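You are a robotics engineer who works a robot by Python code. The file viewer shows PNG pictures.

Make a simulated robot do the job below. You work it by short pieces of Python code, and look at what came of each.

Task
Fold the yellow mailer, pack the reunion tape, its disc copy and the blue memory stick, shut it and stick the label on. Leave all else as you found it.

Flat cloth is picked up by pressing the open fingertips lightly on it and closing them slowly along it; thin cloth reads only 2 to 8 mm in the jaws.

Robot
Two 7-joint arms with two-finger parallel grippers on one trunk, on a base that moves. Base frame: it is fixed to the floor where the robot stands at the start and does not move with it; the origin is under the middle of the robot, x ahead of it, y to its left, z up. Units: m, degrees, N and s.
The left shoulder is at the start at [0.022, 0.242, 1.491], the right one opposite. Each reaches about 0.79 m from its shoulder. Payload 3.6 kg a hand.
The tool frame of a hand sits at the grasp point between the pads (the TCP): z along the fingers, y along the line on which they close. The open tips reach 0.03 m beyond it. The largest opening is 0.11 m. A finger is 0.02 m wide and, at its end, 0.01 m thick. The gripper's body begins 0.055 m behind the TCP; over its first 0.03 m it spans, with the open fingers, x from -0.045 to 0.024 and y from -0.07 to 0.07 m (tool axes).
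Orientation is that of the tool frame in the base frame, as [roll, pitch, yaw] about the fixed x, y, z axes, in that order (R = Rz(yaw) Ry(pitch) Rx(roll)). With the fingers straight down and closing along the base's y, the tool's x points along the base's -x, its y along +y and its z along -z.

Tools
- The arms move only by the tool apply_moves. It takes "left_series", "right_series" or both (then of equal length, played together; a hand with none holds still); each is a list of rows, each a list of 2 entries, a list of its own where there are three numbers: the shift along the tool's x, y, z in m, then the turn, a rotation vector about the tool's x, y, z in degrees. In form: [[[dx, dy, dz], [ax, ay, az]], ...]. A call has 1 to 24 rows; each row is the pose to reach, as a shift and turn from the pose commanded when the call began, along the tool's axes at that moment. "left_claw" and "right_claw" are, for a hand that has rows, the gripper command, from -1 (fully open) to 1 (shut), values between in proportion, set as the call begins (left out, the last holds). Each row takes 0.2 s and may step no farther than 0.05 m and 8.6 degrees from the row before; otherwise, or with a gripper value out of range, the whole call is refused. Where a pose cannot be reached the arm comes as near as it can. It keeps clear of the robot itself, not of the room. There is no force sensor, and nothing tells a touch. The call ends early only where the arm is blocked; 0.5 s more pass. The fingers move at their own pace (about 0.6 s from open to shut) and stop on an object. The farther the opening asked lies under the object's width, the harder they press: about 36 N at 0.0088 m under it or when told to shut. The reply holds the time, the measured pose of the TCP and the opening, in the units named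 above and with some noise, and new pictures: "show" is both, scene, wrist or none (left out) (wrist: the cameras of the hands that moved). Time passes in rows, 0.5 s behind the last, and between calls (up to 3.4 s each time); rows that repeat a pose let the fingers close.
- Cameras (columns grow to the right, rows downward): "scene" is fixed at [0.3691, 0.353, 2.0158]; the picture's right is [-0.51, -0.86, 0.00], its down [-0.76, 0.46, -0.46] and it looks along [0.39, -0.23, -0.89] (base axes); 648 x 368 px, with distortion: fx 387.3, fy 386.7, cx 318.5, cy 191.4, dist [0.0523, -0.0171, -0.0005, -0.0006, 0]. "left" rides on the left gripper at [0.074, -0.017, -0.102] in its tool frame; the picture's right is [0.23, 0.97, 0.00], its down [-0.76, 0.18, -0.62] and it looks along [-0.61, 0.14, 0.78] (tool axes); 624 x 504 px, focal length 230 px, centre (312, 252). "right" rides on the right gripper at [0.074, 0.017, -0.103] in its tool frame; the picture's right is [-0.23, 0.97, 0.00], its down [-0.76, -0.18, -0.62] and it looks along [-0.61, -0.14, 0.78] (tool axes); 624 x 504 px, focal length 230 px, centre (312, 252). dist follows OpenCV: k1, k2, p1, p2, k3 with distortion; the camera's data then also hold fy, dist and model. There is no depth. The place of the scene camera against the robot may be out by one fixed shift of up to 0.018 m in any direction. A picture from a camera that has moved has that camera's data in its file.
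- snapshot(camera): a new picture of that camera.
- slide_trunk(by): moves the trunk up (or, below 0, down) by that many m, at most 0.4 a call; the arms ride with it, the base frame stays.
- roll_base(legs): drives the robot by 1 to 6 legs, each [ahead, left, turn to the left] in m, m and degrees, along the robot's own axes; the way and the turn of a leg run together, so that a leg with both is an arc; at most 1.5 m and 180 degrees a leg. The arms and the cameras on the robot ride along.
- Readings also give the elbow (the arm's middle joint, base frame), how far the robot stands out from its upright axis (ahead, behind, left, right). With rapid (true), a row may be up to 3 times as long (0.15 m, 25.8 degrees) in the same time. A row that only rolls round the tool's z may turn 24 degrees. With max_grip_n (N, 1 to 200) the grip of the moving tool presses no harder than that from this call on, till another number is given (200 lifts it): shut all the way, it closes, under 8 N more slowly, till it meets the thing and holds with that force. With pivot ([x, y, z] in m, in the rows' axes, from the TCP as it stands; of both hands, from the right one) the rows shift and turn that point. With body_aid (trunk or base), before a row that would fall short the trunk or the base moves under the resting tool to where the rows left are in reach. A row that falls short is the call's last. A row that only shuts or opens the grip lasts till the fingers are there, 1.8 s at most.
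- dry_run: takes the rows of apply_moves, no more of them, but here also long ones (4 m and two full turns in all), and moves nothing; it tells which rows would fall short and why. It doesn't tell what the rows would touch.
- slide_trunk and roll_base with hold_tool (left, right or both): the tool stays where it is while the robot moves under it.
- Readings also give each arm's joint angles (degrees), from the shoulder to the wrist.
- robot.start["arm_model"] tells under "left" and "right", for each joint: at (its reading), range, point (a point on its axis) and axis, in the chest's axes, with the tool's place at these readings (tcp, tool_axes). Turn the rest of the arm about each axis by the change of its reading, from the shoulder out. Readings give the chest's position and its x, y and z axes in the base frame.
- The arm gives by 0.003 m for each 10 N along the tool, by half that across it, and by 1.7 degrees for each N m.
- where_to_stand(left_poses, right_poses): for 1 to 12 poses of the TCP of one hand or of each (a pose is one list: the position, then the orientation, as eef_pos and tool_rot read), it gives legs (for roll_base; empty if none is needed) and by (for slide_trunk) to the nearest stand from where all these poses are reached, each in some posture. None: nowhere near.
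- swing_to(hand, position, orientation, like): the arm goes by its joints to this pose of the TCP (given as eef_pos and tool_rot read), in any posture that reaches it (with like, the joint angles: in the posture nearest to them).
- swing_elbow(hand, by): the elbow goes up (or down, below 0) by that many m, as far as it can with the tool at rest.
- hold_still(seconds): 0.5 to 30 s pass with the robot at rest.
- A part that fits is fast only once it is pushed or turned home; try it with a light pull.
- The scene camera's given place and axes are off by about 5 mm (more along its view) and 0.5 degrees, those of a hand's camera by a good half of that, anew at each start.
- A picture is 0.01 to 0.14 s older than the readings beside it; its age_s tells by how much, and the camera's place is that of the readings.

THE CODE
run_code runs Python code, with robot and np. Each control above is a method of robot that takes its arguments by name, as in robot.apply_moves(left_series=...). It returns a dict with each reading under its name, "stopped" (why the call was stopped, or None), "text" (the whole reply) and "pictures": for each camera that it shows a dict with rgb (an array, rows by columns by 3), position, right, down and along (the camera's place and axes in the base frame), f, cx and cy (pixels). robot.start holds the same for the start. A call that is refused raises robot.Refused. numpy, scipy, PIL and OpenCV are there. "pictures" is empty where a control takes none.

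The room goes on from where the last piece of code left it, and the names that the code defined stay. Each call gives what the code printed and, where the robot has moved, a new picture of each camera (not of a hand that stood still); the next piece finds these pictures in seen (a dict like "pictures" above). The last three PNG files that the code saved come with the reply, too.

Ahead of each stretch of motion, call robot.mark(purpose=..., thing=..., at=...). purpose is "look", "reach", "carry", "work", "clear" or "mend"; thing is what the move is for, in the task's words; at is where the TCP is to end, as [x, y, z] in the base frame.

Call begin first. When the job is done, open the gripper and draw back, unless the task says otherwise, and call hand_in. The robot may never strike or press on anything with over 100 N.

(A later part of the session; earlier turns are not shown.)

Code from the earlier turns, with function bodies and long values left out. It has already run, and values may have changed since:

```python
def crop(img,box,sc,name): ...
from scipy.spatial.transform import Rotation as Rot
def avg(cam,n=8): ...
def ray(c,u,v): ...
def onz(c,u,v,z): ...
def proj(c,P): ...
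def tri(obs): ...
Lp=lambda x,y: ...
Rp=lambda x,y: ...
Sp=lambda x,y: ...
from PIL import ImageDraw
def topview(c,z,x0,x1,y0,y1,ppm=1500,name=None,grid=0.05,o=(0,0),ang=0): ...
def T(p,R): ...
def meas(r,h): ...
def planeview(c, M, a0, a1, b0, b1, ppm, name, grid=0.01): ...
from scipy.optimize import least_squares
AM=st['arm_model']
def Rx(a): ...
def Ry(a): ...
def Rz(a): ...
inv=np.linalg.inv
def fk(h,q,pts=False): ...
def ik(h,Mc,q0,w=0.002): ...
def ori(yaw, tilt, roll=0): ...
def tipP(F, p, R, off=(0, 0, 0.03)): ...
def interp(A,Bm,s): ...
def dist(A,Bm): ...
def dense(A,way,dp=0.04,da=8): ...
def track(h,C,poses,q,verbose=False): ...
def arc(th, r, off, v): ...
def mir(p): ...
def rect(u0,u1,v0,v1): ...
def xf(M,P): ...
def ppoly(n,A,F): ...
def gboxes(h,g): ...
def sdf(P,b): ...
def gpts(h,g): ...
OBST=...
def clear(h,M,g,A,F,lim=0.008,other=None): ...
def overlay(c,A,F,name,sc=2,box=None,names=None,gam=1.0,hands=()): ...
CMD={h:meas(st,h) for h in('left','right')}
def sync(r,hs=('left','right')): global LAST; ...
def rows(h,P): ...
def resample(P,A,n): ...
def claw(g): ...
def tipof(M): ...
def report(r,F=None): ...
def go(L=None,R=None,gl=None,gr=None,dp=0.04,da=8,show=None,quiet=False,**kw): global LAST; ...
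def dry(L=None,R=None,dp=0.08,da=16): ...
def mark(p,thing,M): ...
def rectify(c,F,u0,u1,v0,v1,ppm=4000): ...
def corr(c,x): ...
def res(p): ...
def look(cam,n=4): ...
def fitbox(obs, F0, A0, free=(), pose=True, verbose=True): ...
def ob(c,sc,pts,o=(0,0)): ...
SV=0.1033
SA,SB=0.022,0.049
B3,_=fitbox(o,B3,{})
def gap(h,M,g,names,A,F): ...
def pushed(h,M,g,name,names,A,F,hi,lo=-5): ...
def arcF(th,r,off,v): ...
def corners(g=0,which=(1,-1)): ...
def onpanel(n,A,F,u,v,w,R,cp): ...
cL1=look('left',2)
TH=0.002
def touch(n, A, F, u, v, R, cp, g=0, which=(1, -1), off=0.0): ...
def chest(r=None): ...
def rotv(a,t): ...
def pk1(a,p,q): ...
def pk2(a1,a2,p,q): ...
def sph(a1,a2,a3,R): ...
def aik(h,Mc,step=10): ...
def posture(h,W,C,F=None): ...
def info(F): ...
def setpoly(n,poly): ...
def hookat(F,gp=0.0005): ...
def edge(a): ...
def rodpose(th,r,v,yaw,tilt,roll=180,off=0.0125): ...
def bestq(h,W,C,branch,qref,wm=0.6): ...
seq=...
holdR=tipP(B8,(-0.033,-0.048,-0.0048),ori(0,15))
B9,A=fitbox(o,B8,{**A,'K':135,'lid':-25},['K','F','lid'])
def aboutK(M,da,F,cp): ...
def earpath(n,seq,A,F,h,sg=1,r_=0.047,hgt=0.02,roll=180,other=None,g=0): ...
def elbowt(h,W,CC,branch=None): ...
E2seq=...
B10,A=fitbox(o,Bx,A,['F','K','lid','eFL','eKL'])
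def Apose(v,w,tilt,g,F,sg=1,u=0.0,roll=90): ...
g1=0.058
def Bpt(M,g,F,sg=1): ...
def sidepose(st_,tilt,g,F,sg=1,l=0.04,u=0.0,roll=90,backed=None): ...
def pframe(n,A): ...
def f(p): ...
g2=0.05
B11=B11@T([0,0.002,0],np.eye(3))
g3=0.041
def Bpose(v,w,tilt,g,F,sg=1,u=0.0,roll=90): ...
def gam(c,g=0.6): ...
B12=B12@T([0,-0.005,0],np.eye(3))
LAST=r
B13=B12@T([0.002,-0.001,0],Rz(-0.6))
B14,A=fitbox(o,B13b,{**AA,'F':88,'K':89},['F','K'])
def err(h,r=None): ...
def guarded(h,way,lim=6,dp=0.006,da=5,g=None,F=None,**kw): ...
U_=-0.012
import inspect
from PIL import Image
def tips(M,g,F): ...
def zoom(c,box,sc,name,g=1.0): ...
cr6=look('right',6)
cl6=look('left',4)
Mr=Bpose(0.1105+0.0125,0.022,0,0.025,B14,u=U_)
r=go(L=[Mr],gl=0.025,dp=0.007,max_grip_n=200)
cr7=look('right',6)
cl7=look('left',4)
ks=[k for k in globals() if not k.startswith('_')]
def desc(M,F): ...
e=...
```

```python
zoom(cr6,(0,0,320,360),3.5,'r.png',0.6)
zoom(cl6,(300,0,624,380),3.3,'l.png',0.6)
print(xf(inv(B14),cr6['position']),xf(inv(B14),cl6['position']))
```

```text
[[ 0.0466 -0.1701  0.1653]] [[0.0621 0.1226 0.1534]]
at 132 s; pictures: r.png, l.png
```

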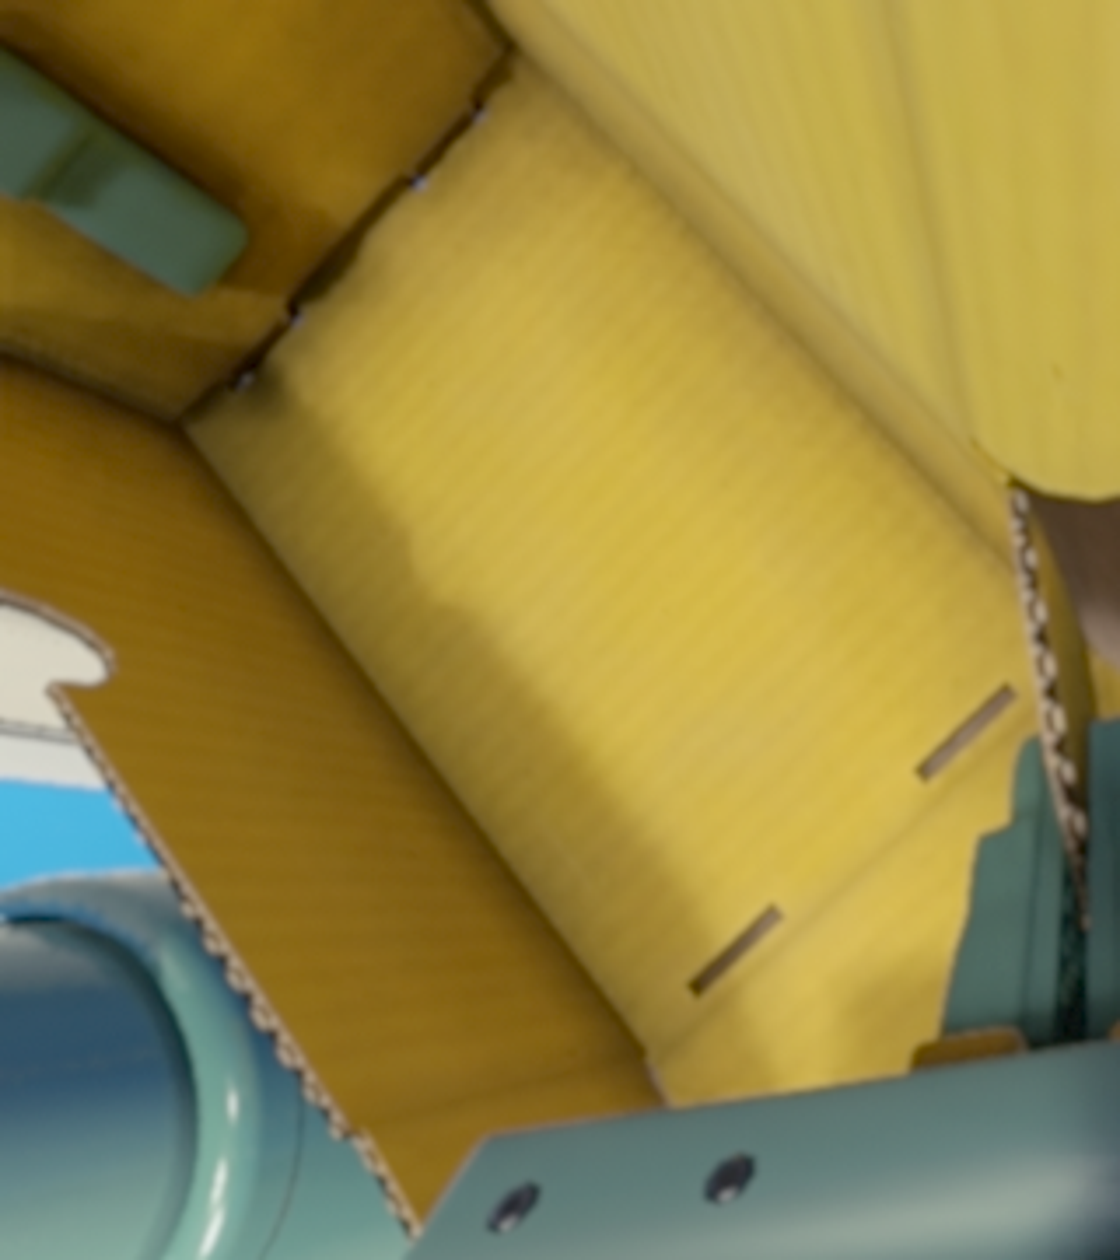

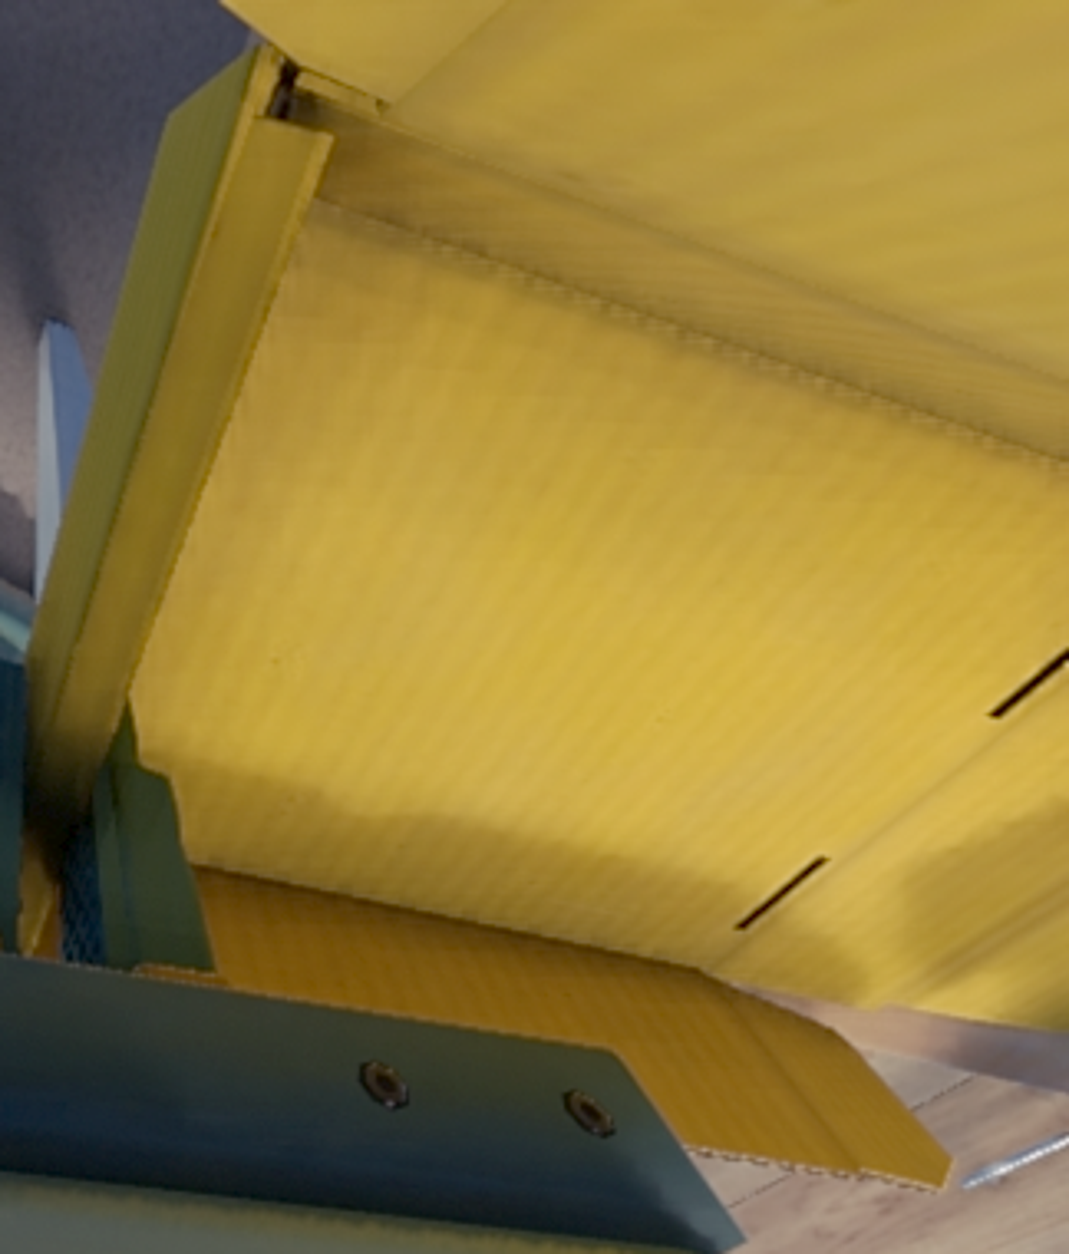

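```python
def px(c,sc,o,x,y): return np.array([o[0]+x/sc-.5,o[1]+y/sc-.5])
def fit6(pts,lines,F0,A0,free=(),tilt=True,verbose=True):
    # pts: (cam,pix,panel,(u,v,w)); lines: (cam,pix,panel,P0,P1)
    def mk(p):
        F=F0@T([p[0],p[1],p[3]],Rz(p[2])@Rx(p[4])@Ry(p[5]));AA=dict(A0)
        for k,n in enumerate(free): AA[n]=p[6+k]
        return F,AA
    def f(p):
        F,AA=mk(p);o=[]
        for c,q,n,P in pts: o+=list(proj(c,xf(F@pframe(n,AA),P))[0]-q)
        for c,q,n,P0,P1 in lines:
            G=F@pframe(n,AA);a=xf(G,P0)[0]-c['position'];b=xf(G,P1)[0]-c['position'];nn=np.cross(a,b);nn/=np.linalg.norm(nn)
            d=np.ravel(ray(c,q[0],q[1]));d=d/np.linalg.norm(d);o.append(nn@d*c['f']*1.3)
        k=1 if tilt else 1000
        return np.r_[o,p[:2]*5,p[2]*0.01,p[3]*300*k,p[4:6]*0.3*k]
    s=least_squares(f,np.r_[np.zeros(6),[A0.get(n,0) for n in free]].astype(float),x_scale=np.r_[.01,.01,5,.01,5,5,[5]*len(free)]);F,AA=mk(s.x)
    if verbose: print('shift mm',(s.x[[0,1,3]]*1000).round(1),'yaw/rx/ry',s.x[[2,4,5]].round(2),{n:round(float(AA[n]),1) for n in free},'res',np.round(s.fun[:-6],1))
    return F,AA
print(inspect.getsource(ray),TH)
def Pts(c,sc,o,L): return [(c,px(c,sc,o,x,y),n,np.array(P,float)) for x,y,n,P in L]
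LN={'Fc':('base',(-0.066,-.1,0),(-0.066,.1,0)),'Kc':('base',(0.066,-.1,0),(0.066,.1,0)),'Ft':('F',(-0.1285,-.1,0),(-0.1285,.1,0)),'Kt':('K',(0.129,-.1,0),(0.129,.1,0))}
def Lns(c,sc,o,L): return [(c,px(c,sc,o,x,y),LN[k][0],np.array(LN[k][1]),np.array(LN[k][2])) for x,y,k in L]
pts=Pts(cr6,3.5,(0,0),[(1012,691,'base',(SB,-SV,0)),(922,776,'base',(SA,-SV,0)),(777,912,'base',(-SA,-SV,0)),(693,991,'base',(-SB,-SV,0)),(480,116,'base',(SB-.001,.102,0)),(420,184,'base',(SA+.001,.102,0)),(296,319,'base',(-SA-.001,.102,0)),(240,384,'base',(-SB+.001,.102,0))])+Pts(cl6,3.3,(300,0),[(995,716,'base',(SA,-SV,0)),(826,859,'base',(-SA,-SV,0)),(740,928,'base',(-SB,-SV,0))])
lns=Lns(cr6,3.5,(0,0),[(187,428,'Fc'),(640,1045,'Fc'),(62,692,'Ft'),(345,1128,'Ft'),(520,50,'Kc'),(1000,560,'Kc')])+Lns(cl6,3.3,(300,0),[(195,865,'Fc'),(700,968,'Fc'),(690,1148,'Ft'),(855,1168,'Ft'),(315,198,'Kc'),(1069,468,'Kc'),(385,113,'Kt'),(1069,388,'Kt')])
B15,A15=fit6(pts,lns,B14,A,('F','K'))
A15.update(oL=90,sL=90,iL=90)
overlay(cr6,A15,B15,'r.png',sc=3.5,box=(0,0,320,360),gam=0.6)
overlay(cl6,A15,B15,'l.png',sc=3.3,box=(300,0,624,380),gam=0.6)
```

```text
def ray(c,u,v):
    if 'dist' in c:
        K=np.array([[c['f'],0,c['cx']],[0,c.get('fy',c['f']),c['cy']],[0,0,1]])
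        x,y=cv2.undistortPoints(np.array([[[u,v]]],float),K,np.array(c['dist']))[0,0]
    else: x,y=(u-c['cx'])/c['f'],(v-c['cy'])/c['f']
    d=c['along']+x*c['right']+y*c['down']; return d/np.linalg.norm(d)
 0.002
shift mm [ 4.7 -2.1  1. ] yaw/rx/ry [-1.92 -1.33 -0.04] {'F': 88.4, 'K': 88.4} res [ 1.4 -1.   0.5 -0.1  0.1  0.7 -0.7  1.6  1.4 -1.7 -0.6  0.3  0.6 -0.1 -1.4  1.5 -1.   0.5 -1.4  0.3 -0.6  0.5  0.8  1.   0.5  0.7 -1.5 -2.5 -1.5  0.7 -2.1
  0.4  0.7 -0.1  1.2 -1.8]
at 132 s; pictures: r.png, l.png
```

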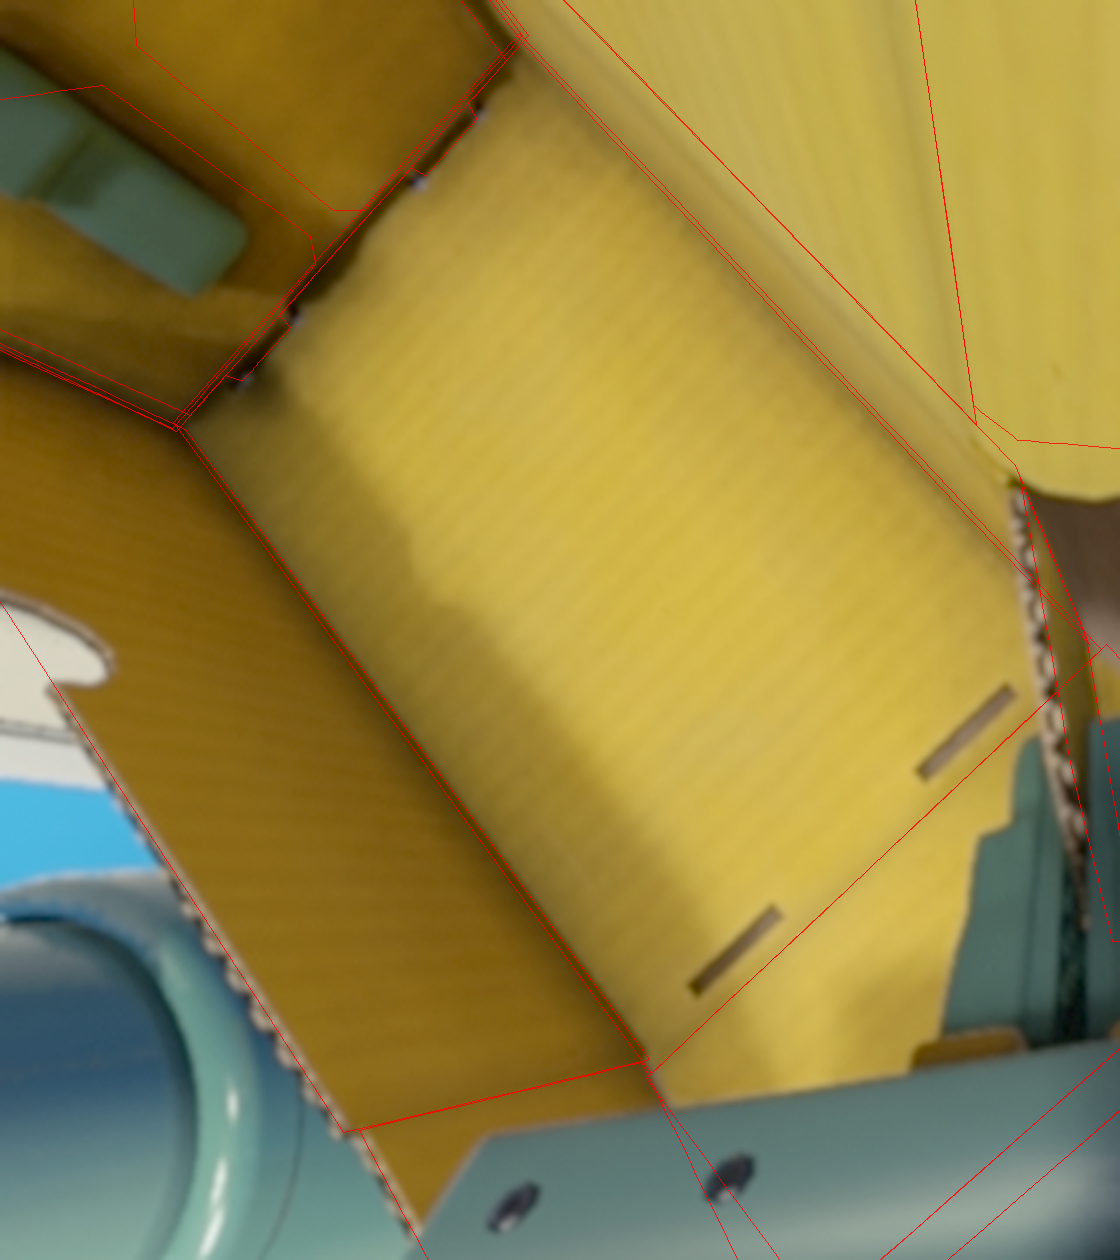

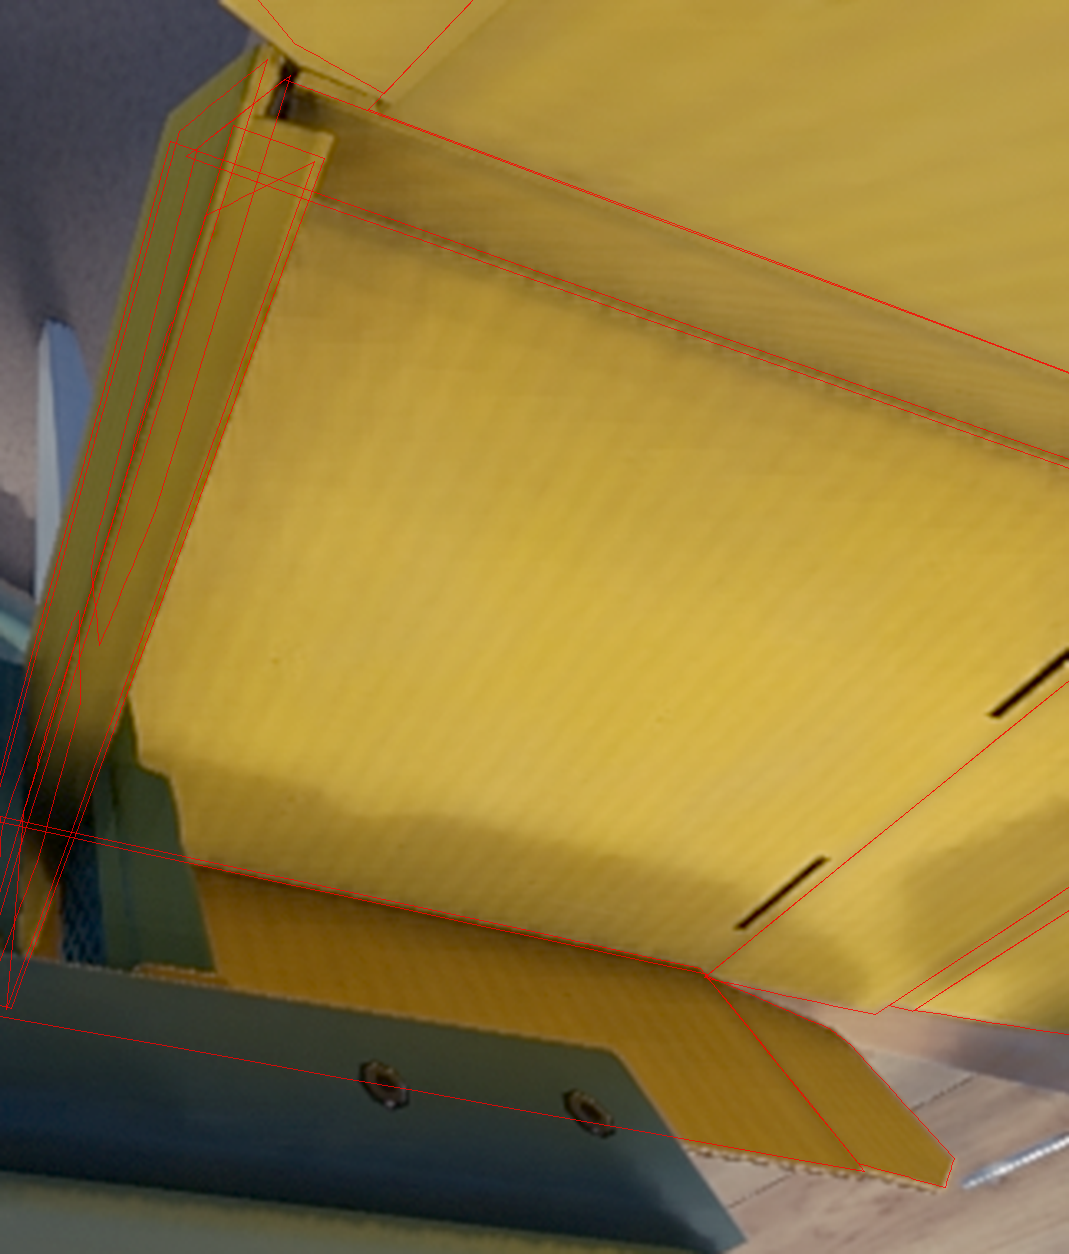

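```python
B15f=B14@T([0.0047,-0.0005,0],Rz(-1.9))
print(np.array(AM['left']['range']).T,np.array(AM['right']['range']).T)
C=chest()
def leanpose(F,phi,ut,wt,sg=1,v=0.1067):
    # fingers straddle the side wall, lean towards the lid, camera on top; lowest tip corner at height wt
    return tipP(F,(ut,sg*v,wt),ori(0,phi,180),(-0.009 if phi>0 else 0,0,0.03))
A15.update(lid=-15)
for phi in (0,15,25,32,40,45):
    M=leanpose(B15f,phi,0.03,0.008)
    print(phi,desc(M,B15f),clear('left',M,0.0094,A15,B15f),'\n   ',posture('left',M,C))
    print('   ik',ik('left',inv(C)@M,np.array(LAST['left_joint angles'])))
```

```text
[[ -66.  -23. -147.    2. -164. -164. -172.]
 [ 170.  147.  147.  144.  164.  164.  172.]] [[ -66.  -23. -147.    2. -164. -164. -172.]
 [ 170.  147.  147.  144.  164.  164.  172.]]
0 tip [0.03  0.107 0.008] tilt 0 head 0 xaxis [1. 0. 0.] ['lid/cam 5', 'eKL/fin+ 2', 'wL/cam -9', 'oL/fin- -0', 'sL/fin+ -3', 'iL/tip+ -3'] 
    d 0.50 | + elb z 1.01-1.25 best mg 36 [76, 19, -111, 78, -123, 71, 62] | - elb z 1.01-1.25 best mg 45 [63, 22, -91, 78, 89, -86, -78]
   ik (array([  81.6091,   16.7086, -121.3596,   78.0999,  100.7138,  -62.8501,  -79.8504]), np.float64(1.1812552585559905e-05), np.float64(0.004759357176498925))
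15 tip [0.039 0.107 0.01 ] tilt 15 head 0 xaxis [0.97 0.   0.26] ['base/tip+ 8', 'lid/cam 5', 'eKL/fin+ 2', 'wL/cam -8', 'oL/fin- -0', 'sL/fin+ -2', 'iL/tip+ -3'] 
    d 0.47 | + elb z 0.99-1.25 best mg 24 [81, 18, -123, 88, -140, 66, 87] | - elb z 0.99-1.25 best mg 47 [61, 24, -93, 88, 69, -87, -64]
   ik (array([  83.7251,   15.79  , -126.7364,   87.9274,   77.084 ,  -62.8997,  -55.6692]), np.float64(5.28550899924843e-06), np.float64(0.004401017219040358))
25 tip [0.038 0.107 0.012] tilt 25 head 0 xaxis [0.91 0.   0.42] ['base/tip+ 8', 'eKL/fin+ 2', 'oL/fin- -0', 'oL/body 6', 'sL/fin+ -3', 'sL/body 6', 'iL/tip+ -3', 'iL/body 6'] 
    d 0.46 | + elb z 0.98-1.26 best mg 24 [15, 1, -30, 93, 136, 102, 15] | - elb z 0.98-1.26 best mg 47 [57, 24, -93, 93, 56, -92, -55]
   ik (array([  81.3822,   15.4233, -126.9386,   92.7991,   63.9182,  -71.95  ,  -40.1186]), np.float64(1.1486620829480083e-05), np.float64(0.008448533394451781))
32 tip [0.038 0.107 0.013] tilt 32 head 0 xaxis [0.85 0.   0.53] ['base/tip+ 7', 'eFL/body 2', 'eKL/fin+ 1', 'oL/body -1', 'sL/body -3', 'iL/tip+ -3', 'iL/body -2'] 
    d 0.45 | + elb z 0.98-1.24 best mg 28 [15, 6, -39, 95, 136, 97, 26] | - elb z 0.98-1.24 best mg 47 [54, 24, -93, 95, 47, -95, -50]
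   ik (array([  79.1516,   14.5745, -127.4287,   94.7251,   57.2749,  -79.6843,  -30.992 ]), np.float64(1.4361604251082323e-05), np.float64(0.01010731132182556))
40 tip [0.037 0.107 0.014] tilt 40 head 0 xaxis [0.77 0.   0.64] ['base/tip+ 7', 'F/body 4', 'eFL/body -6', 'eKL/fin+ 1', 'oL/body -9', 'sL/body -10', 'iL/body -10'] 
    d 0.45 | + elb z 0.98-1.10 best mg 33 [16, 10, -47, 95, 131, 93, 38] | - elb z 0.98-1.22 best mg 46 [50, 23, -93, 95, 37, -100, -46]
   ik (array([  76.2869,   13.0041, -128.5505,   95.4161,   51.7411,  -89.0339,  -21.8439]), np.float64(1.7024475666180575e-05), np.float64(0.011404854028109227))
45 tip [0.036 0.107 0.014] tilt 45 head -0 xaxis [0.71 0.   0.71] ['base/tip+ 7', 'F/body -5', 'eFL/body -12', 'eKL/fin+ 1', 'oL/body -15', 'sL/body -15', 'iL/body -14'] 
    d 0.45 | + elb z 0.98-1.11 best mg 35 [18, 14, -55, 95, 129, 93, 47] | - elb z 0.98-1.21 best mg 45 [47, 22, -92, 95, 30, -102, -44]
   ik (array([  74.2666,   11.8331, -129.3746,   95.0264,   49.1322,  -95.0058,  -16.7424]), np.float64(1.8586156398080438e-05), np.float64(0.012038002443124148))
at 132 s; pictures: none, as the robot has not moved
```

```python
ims=[]
for k in ['L0','R0','L1','cL','cR','cL1']:
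    v=globals()[k]
    if isinstance(v,dict): ims.append(np.clip((v['rgb']/255.)**0.7*255,0,255).astype('uint8')); print(k,v['rgb'].shape)
    else: print(k,type(v))
while len(ims)<6: ims.append(np.zeros_like(ims[0]))
Image.fromarray(np.vstack([np.hstack(ims[:3]),np.hstack(ims[3:6])])).save('a.png')
zoom(look('left',4),(480,100,624,330),5,'l.png',0.6)
```

```text
L0 (504, 624, 3)
R0 (504, 624, 3)
L1 (504, 624, 3)
cL (504, 624, 3)
cR (504, 624, 3)
cL1 (504, 624, 3)
at 132 s; pictures: a.png, l.png
```

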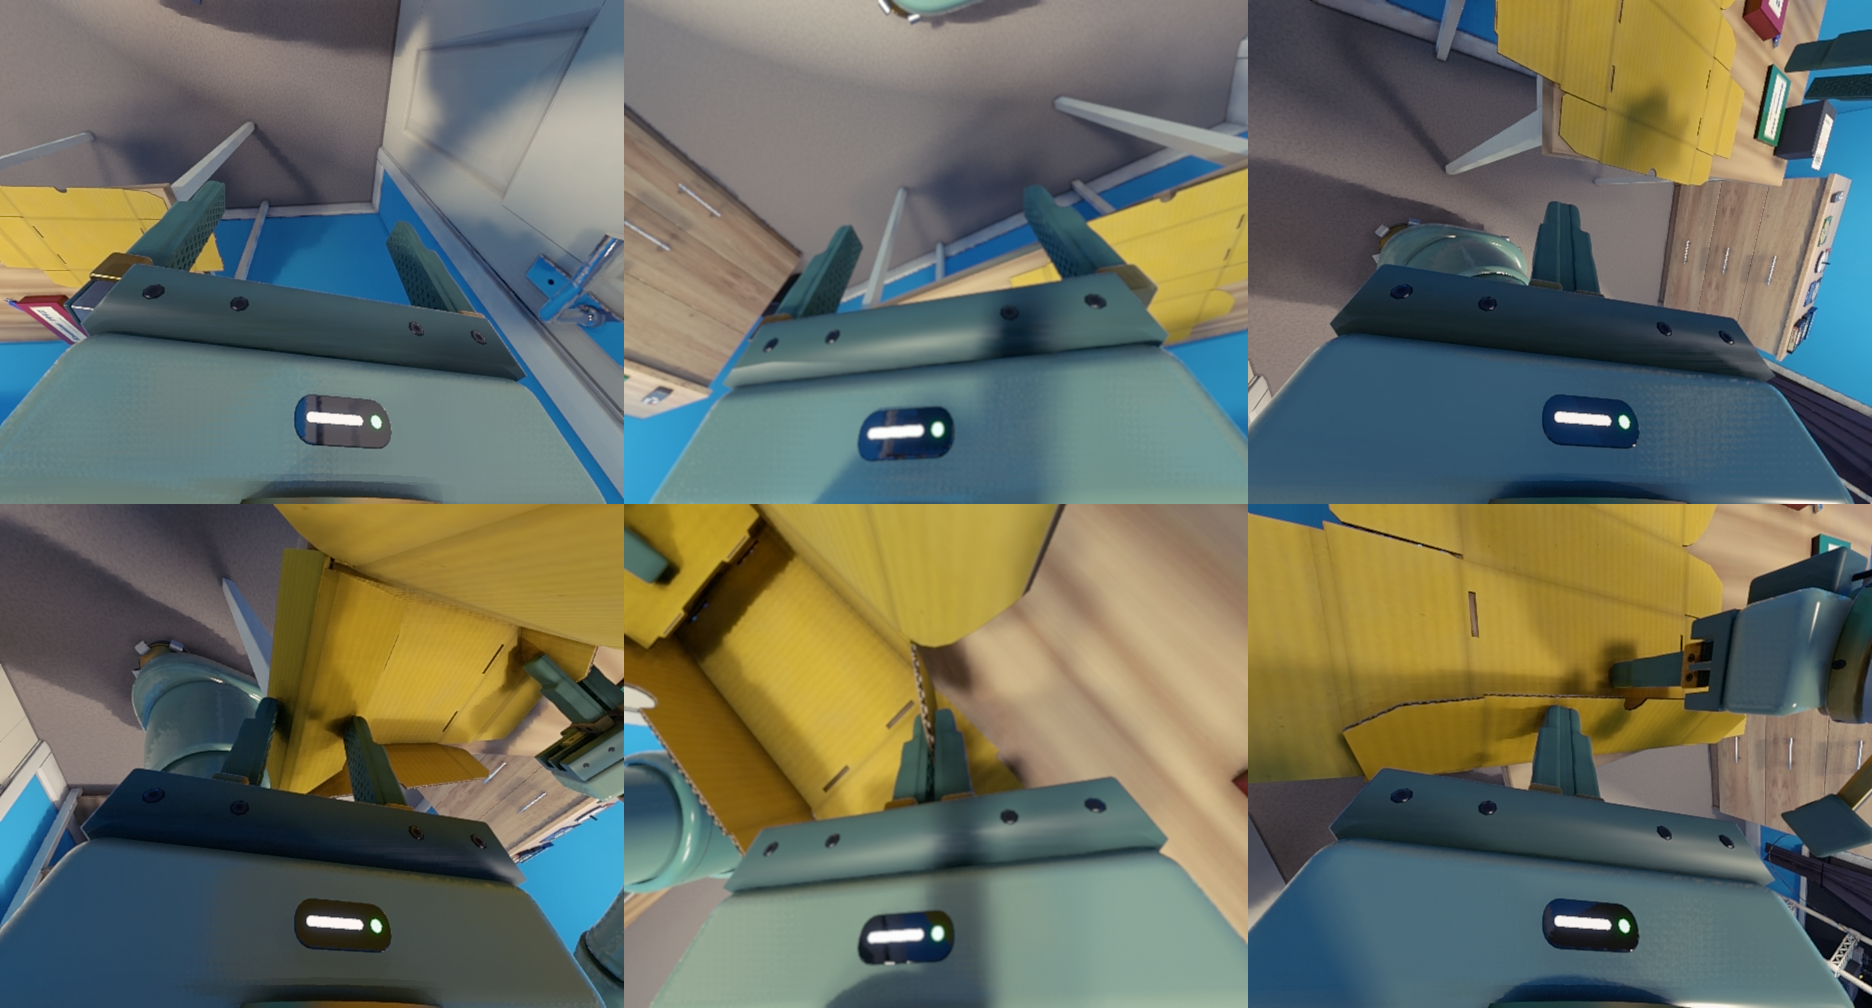

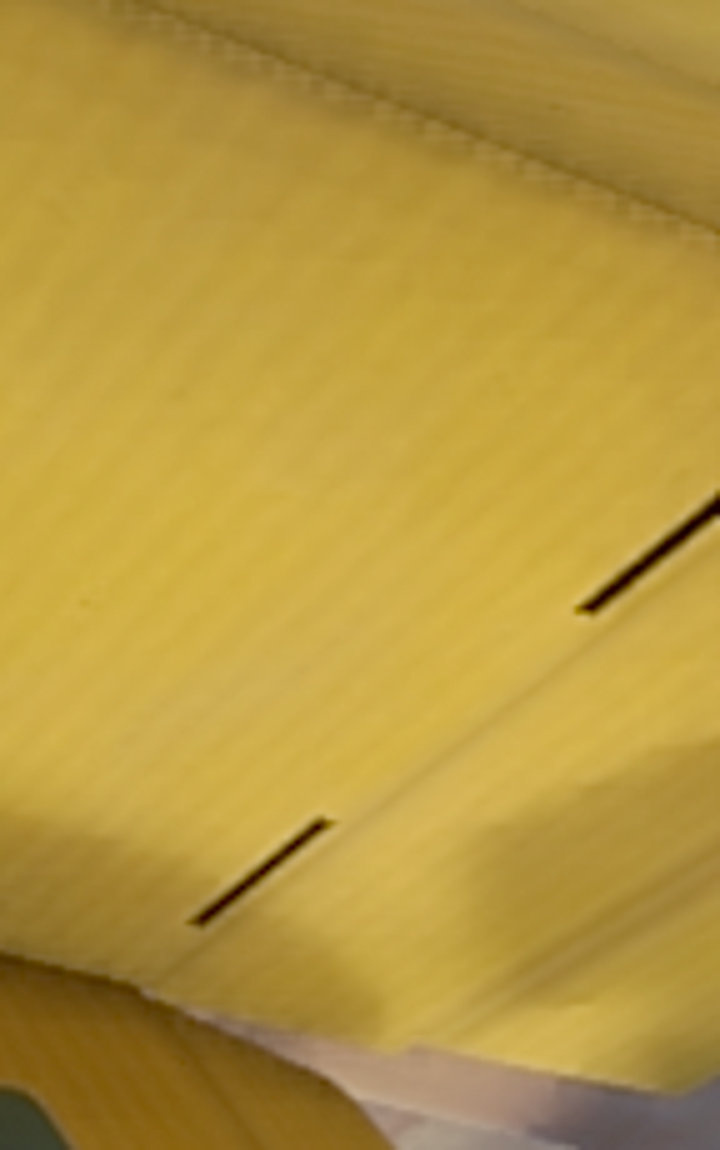

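```python
zoom(cL1,(340,30,624,240),4.5,'a.png',0.6)
# project a tool-frame grid of the right hand at that time (holdR) for scale
print(desc(holdR,B3), cL1['position'])
im=Image.open('a.png');d=ImageDraw.Draw(im)
for y_,col in((0.0,'red'),):
    for x_ in(-0.045,-0.024,0,0.024):
        for z_ in (0.03,0,-0.055,-0.085,-0.135):
            q=(proj(cL1,xf(holdR,[x_,y_,z_]))[0]+.5-[340,30])*4.5
            d.ellipse([q[0]-4,q[1]-4,q[0]+4,q[1]+4],outline=col)
for y_,col in((0.06,'blue'),(-0.06,'white')):
    for x_ in(-0.045,-0.024,0,0.024):
        for z_ in (-0.055,-0.085):
            q=(proj(cL1,xf(holdR,[x_,y_,z_]))[0]+.5-[340,30])*4.5
            d.ellipse([q[0]-4,q[1]-4,q[0]+4,q[1]+4],outline=col)
im.save('a.png')
print(xf(inv(holdR),cL1['position']))
```

```text
tip [-0.017 -0.057 -0.005] tilt 15 head 14 xaxis [-0.94 -0.23 -0.26] [0.5381 0.3844 0.9767]
[[-0.0805  0.1775 -0.1319]]
at 132 s; pictures: a.png
```

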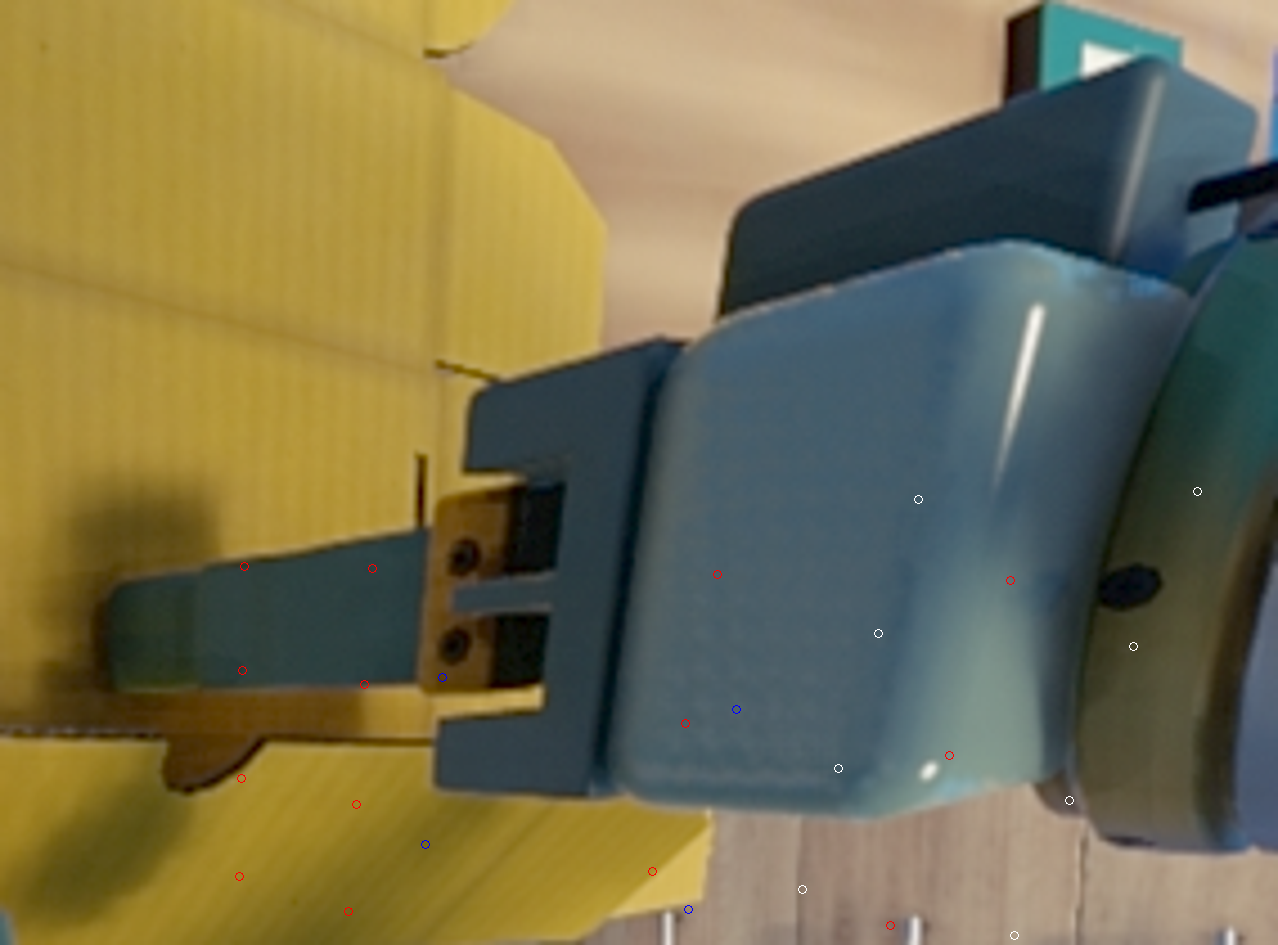

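```python
obs=[((105,635),(0,0.008,0.03)),((470,398),(-0.024,0.066,-0.055)),((437,785),(0.024,0.066,-0.055)),((430,528),(-0.0105,0.016,-0.047)),((420,688),(0.0105,0.016,-0.047))]
def mk(p): return holdR@T(p[:3],Rot.from_rotvec(p[3:6]).as_matrix())
def f(p):
    M=mk(p);o=[]
    for k,(q,P) in enumerate(obs):
        w_=1 if k<3 else 0.15
        o+=list(w_*(proj(cL1,xf(M,P))[0]-px(cL1,4.5,(340,30),*q)))
    return np.r_[o,p[3:6]*20]
s=least_squares(f,np.zeros(6));print(s.x,s.fun);Mh=mk(s.x)
o=xf(inv(Mh),cL1['position'])[0];print(o)
for q,xx in [((738,210),-0.045),((1150,58),-0.045),((720,315),-0.025),((660,340),-0.024),((590,797),0.024)]:
    d_=Mh[:3,:3].T@ray(cL1,*px(cL1,4.5,(340,30),*q));print(q,o+d_*(xx-o[0])/d_[0])
for yy in (0.02,0.03,0.04):
    d_=Mh[:3,:3].T@ray(cL1,*px(cL1,4.5,(340,30),738,210));print(yy,o+d_*(yy-o[1])/d_[1])
```

```text
[-0.0347 -0.0014  0.0283 -0.3194  0.0968  0.1515] [ 0.7644 -0.7461 -0.7453 -0.1595 -0.1421  0.748   2.0699  0.0156  2.0152 -0.8921 -6.3882  1.936   3.0307]
[-0.0023  0.2242 -0.0974]
(738, 210) [-0.045   0.025  -0.0748]
(1150, 58) [-0.045   0.0407 -0.1081]
(720, 315) [-0.025   0.0777 -0.0806]
(660, 340) [-0.024   0.0773 -0.0758]
(590, 797) [ 0.024   0.0707 -0.0737]
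0.02 [-0.0461  0.02   -0.0743]
0.03 [-0.0439  0.03   -0.0754]
0.04 [-0.0418  0.04   -0.0765]
at 132 s; pictures: none, as the robot has not moved
```

```python
Wf=B14@T([0.006,0.0030,0],Rz(-2.2))
way=[leanpose(Wf,14,-0.008,0.020),leanpose(Wf,28,0.016,0.020),leanpose(Wf,40,0.038,0.018)]
for M in dense(CMD['left'],way,0.03,7): print(desc(M,Wf),[c for c in clear('left',M,0.025,A15,Wf) if 'tip' not in c and 'fin' not in c])
dry(L=way)
mark('work','mailer left inner wall',way[-1])
r=go(L=way,gl=0.025,dp=0.03,da=7)
print((Wf[:3,:3].T@err('left')).round(1), desc(meas(r,'left'),Wf))
cr8=look('right',4); zoom(cr8,(0,0,240,220),5,'r.png',0.6)
```

```text
tip [-0.014  0.107  0.021] tilt 5 head 1 xaxis [1.   0.03 0.08] []
tip [-0.007  0.107  0.022] tilt 9 head 0 xaxis [0.99 0.01 0.16] []
tip [0.001 0.107 0.022] tilt 14 head 0 xaxis [0.97 0.   0.24] []
tip [0.012 0.107 0.023] tilt 21 head 0 xaxis [0.93 0.   0.36] []
tip [0.024 0.107 0.024] tilt 28 head 0 xaxis [0.88 0.   0.47] []
tip [0.035 0.107 0.024] tilt 34 head 0 xaxis [0.83 0.   0.56] ['oL/body 6', 'sL/body 5', 'iL/body 6']
tip [0.045 0.107 0.024] tilt 40 head 0 xaxis [0.77 0.   0.64] ['eFL/body 2', 'oL/body -3', 'sL/body -2', 'iL/body -2']
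3 rows: every row is in reach
left tip [0.0501 0.1107 0.027 ] err mm [-4.9  2.8  3.2] deg 0.5 w 0.0265 q [  76.   17. -124.   98.   52.  -91.  -26.] elb t 0.41 z 1.17
right tip [ 0.0508 -0.1356  0.0209] err mm [ 1.8 -2.9  0.1] deg 0.8 w 0.0024 q [ 53.  30. -73.  60. -91.  51. -81.] elb t -0.23 z 1.10
t 133.5 stopped None
[-5.   2.6  3.2] tip [0.04  0.109 0.027] tilt 40 head 0 xaxis [ 0.77 -0.01  0.64]
at 133 s; pictures: scene, right, left, r.png
```

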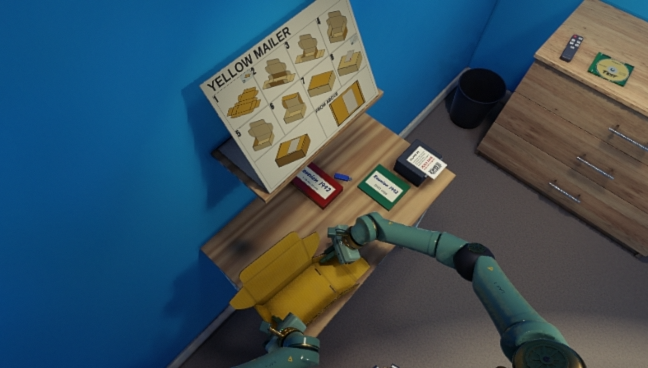

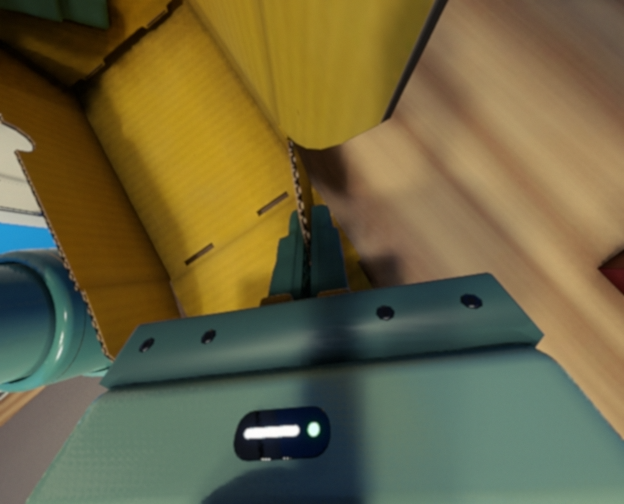

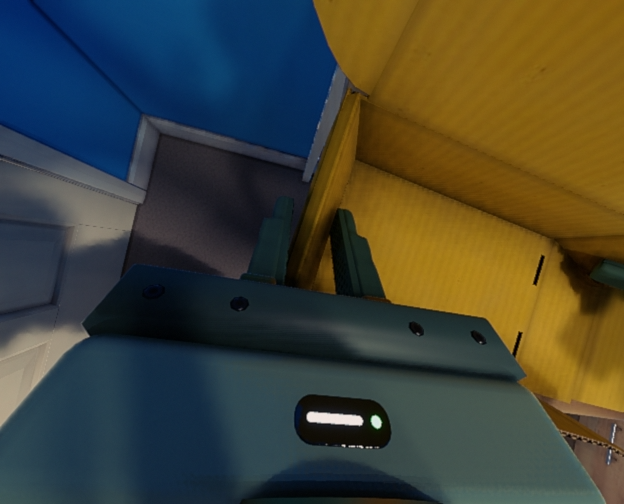

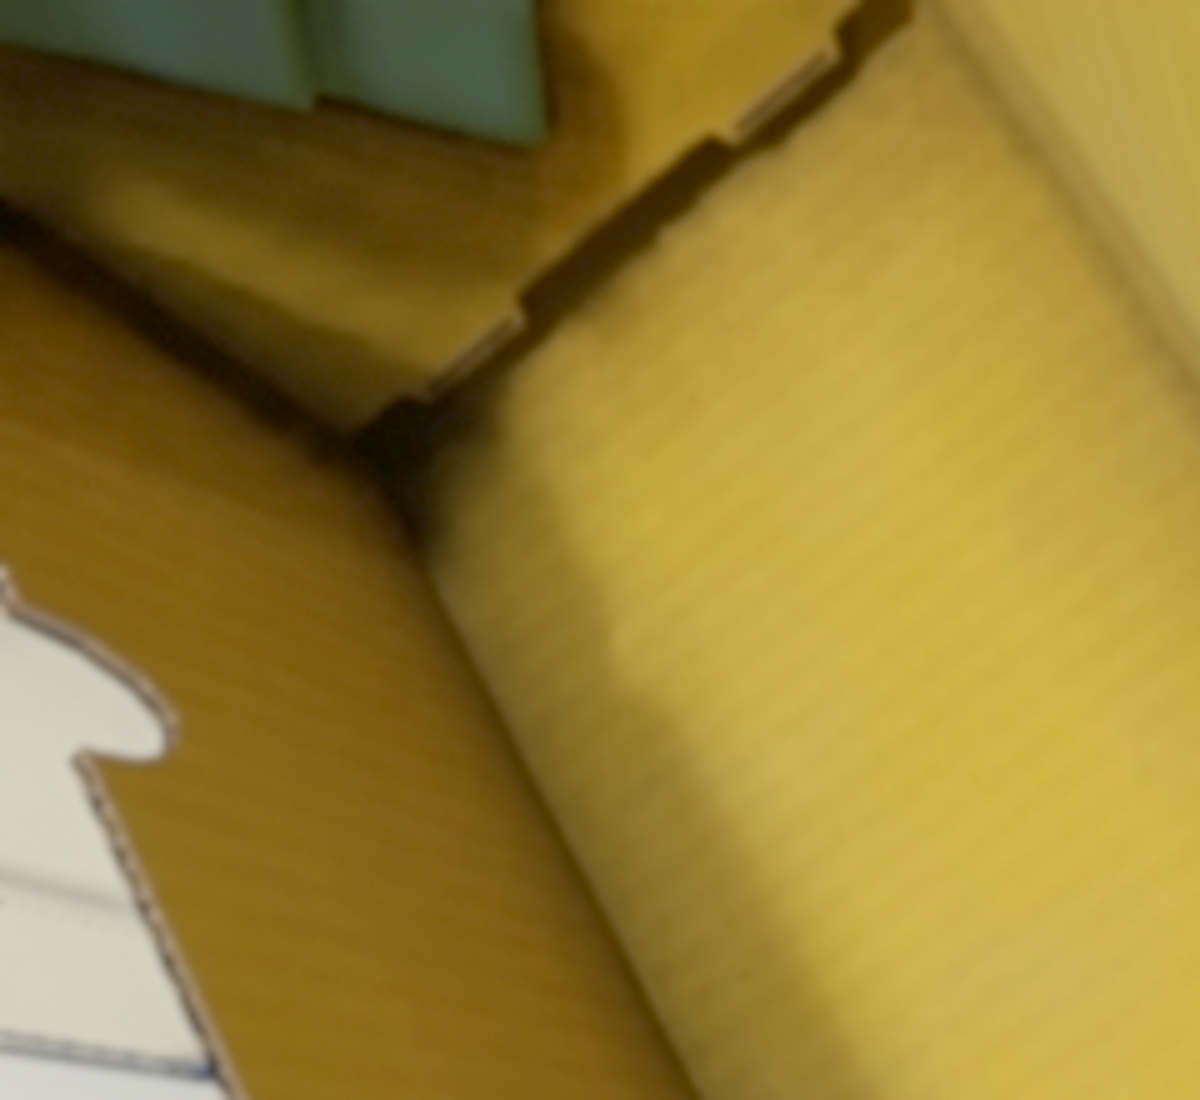

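```python
cl8=look('left',4); cs8=look('scene',4)
zoom(cr8,(0,0,320,360),3.5,'r.png',0.6)
zoom(cl8,(270,40,624,400),3.2,'l.png',0.6)
zoom(cs8,(220,210,400,368),6,'s.png',0.7)
```

```text
at 133 s; pictures: r.png, l.png, s.png
```

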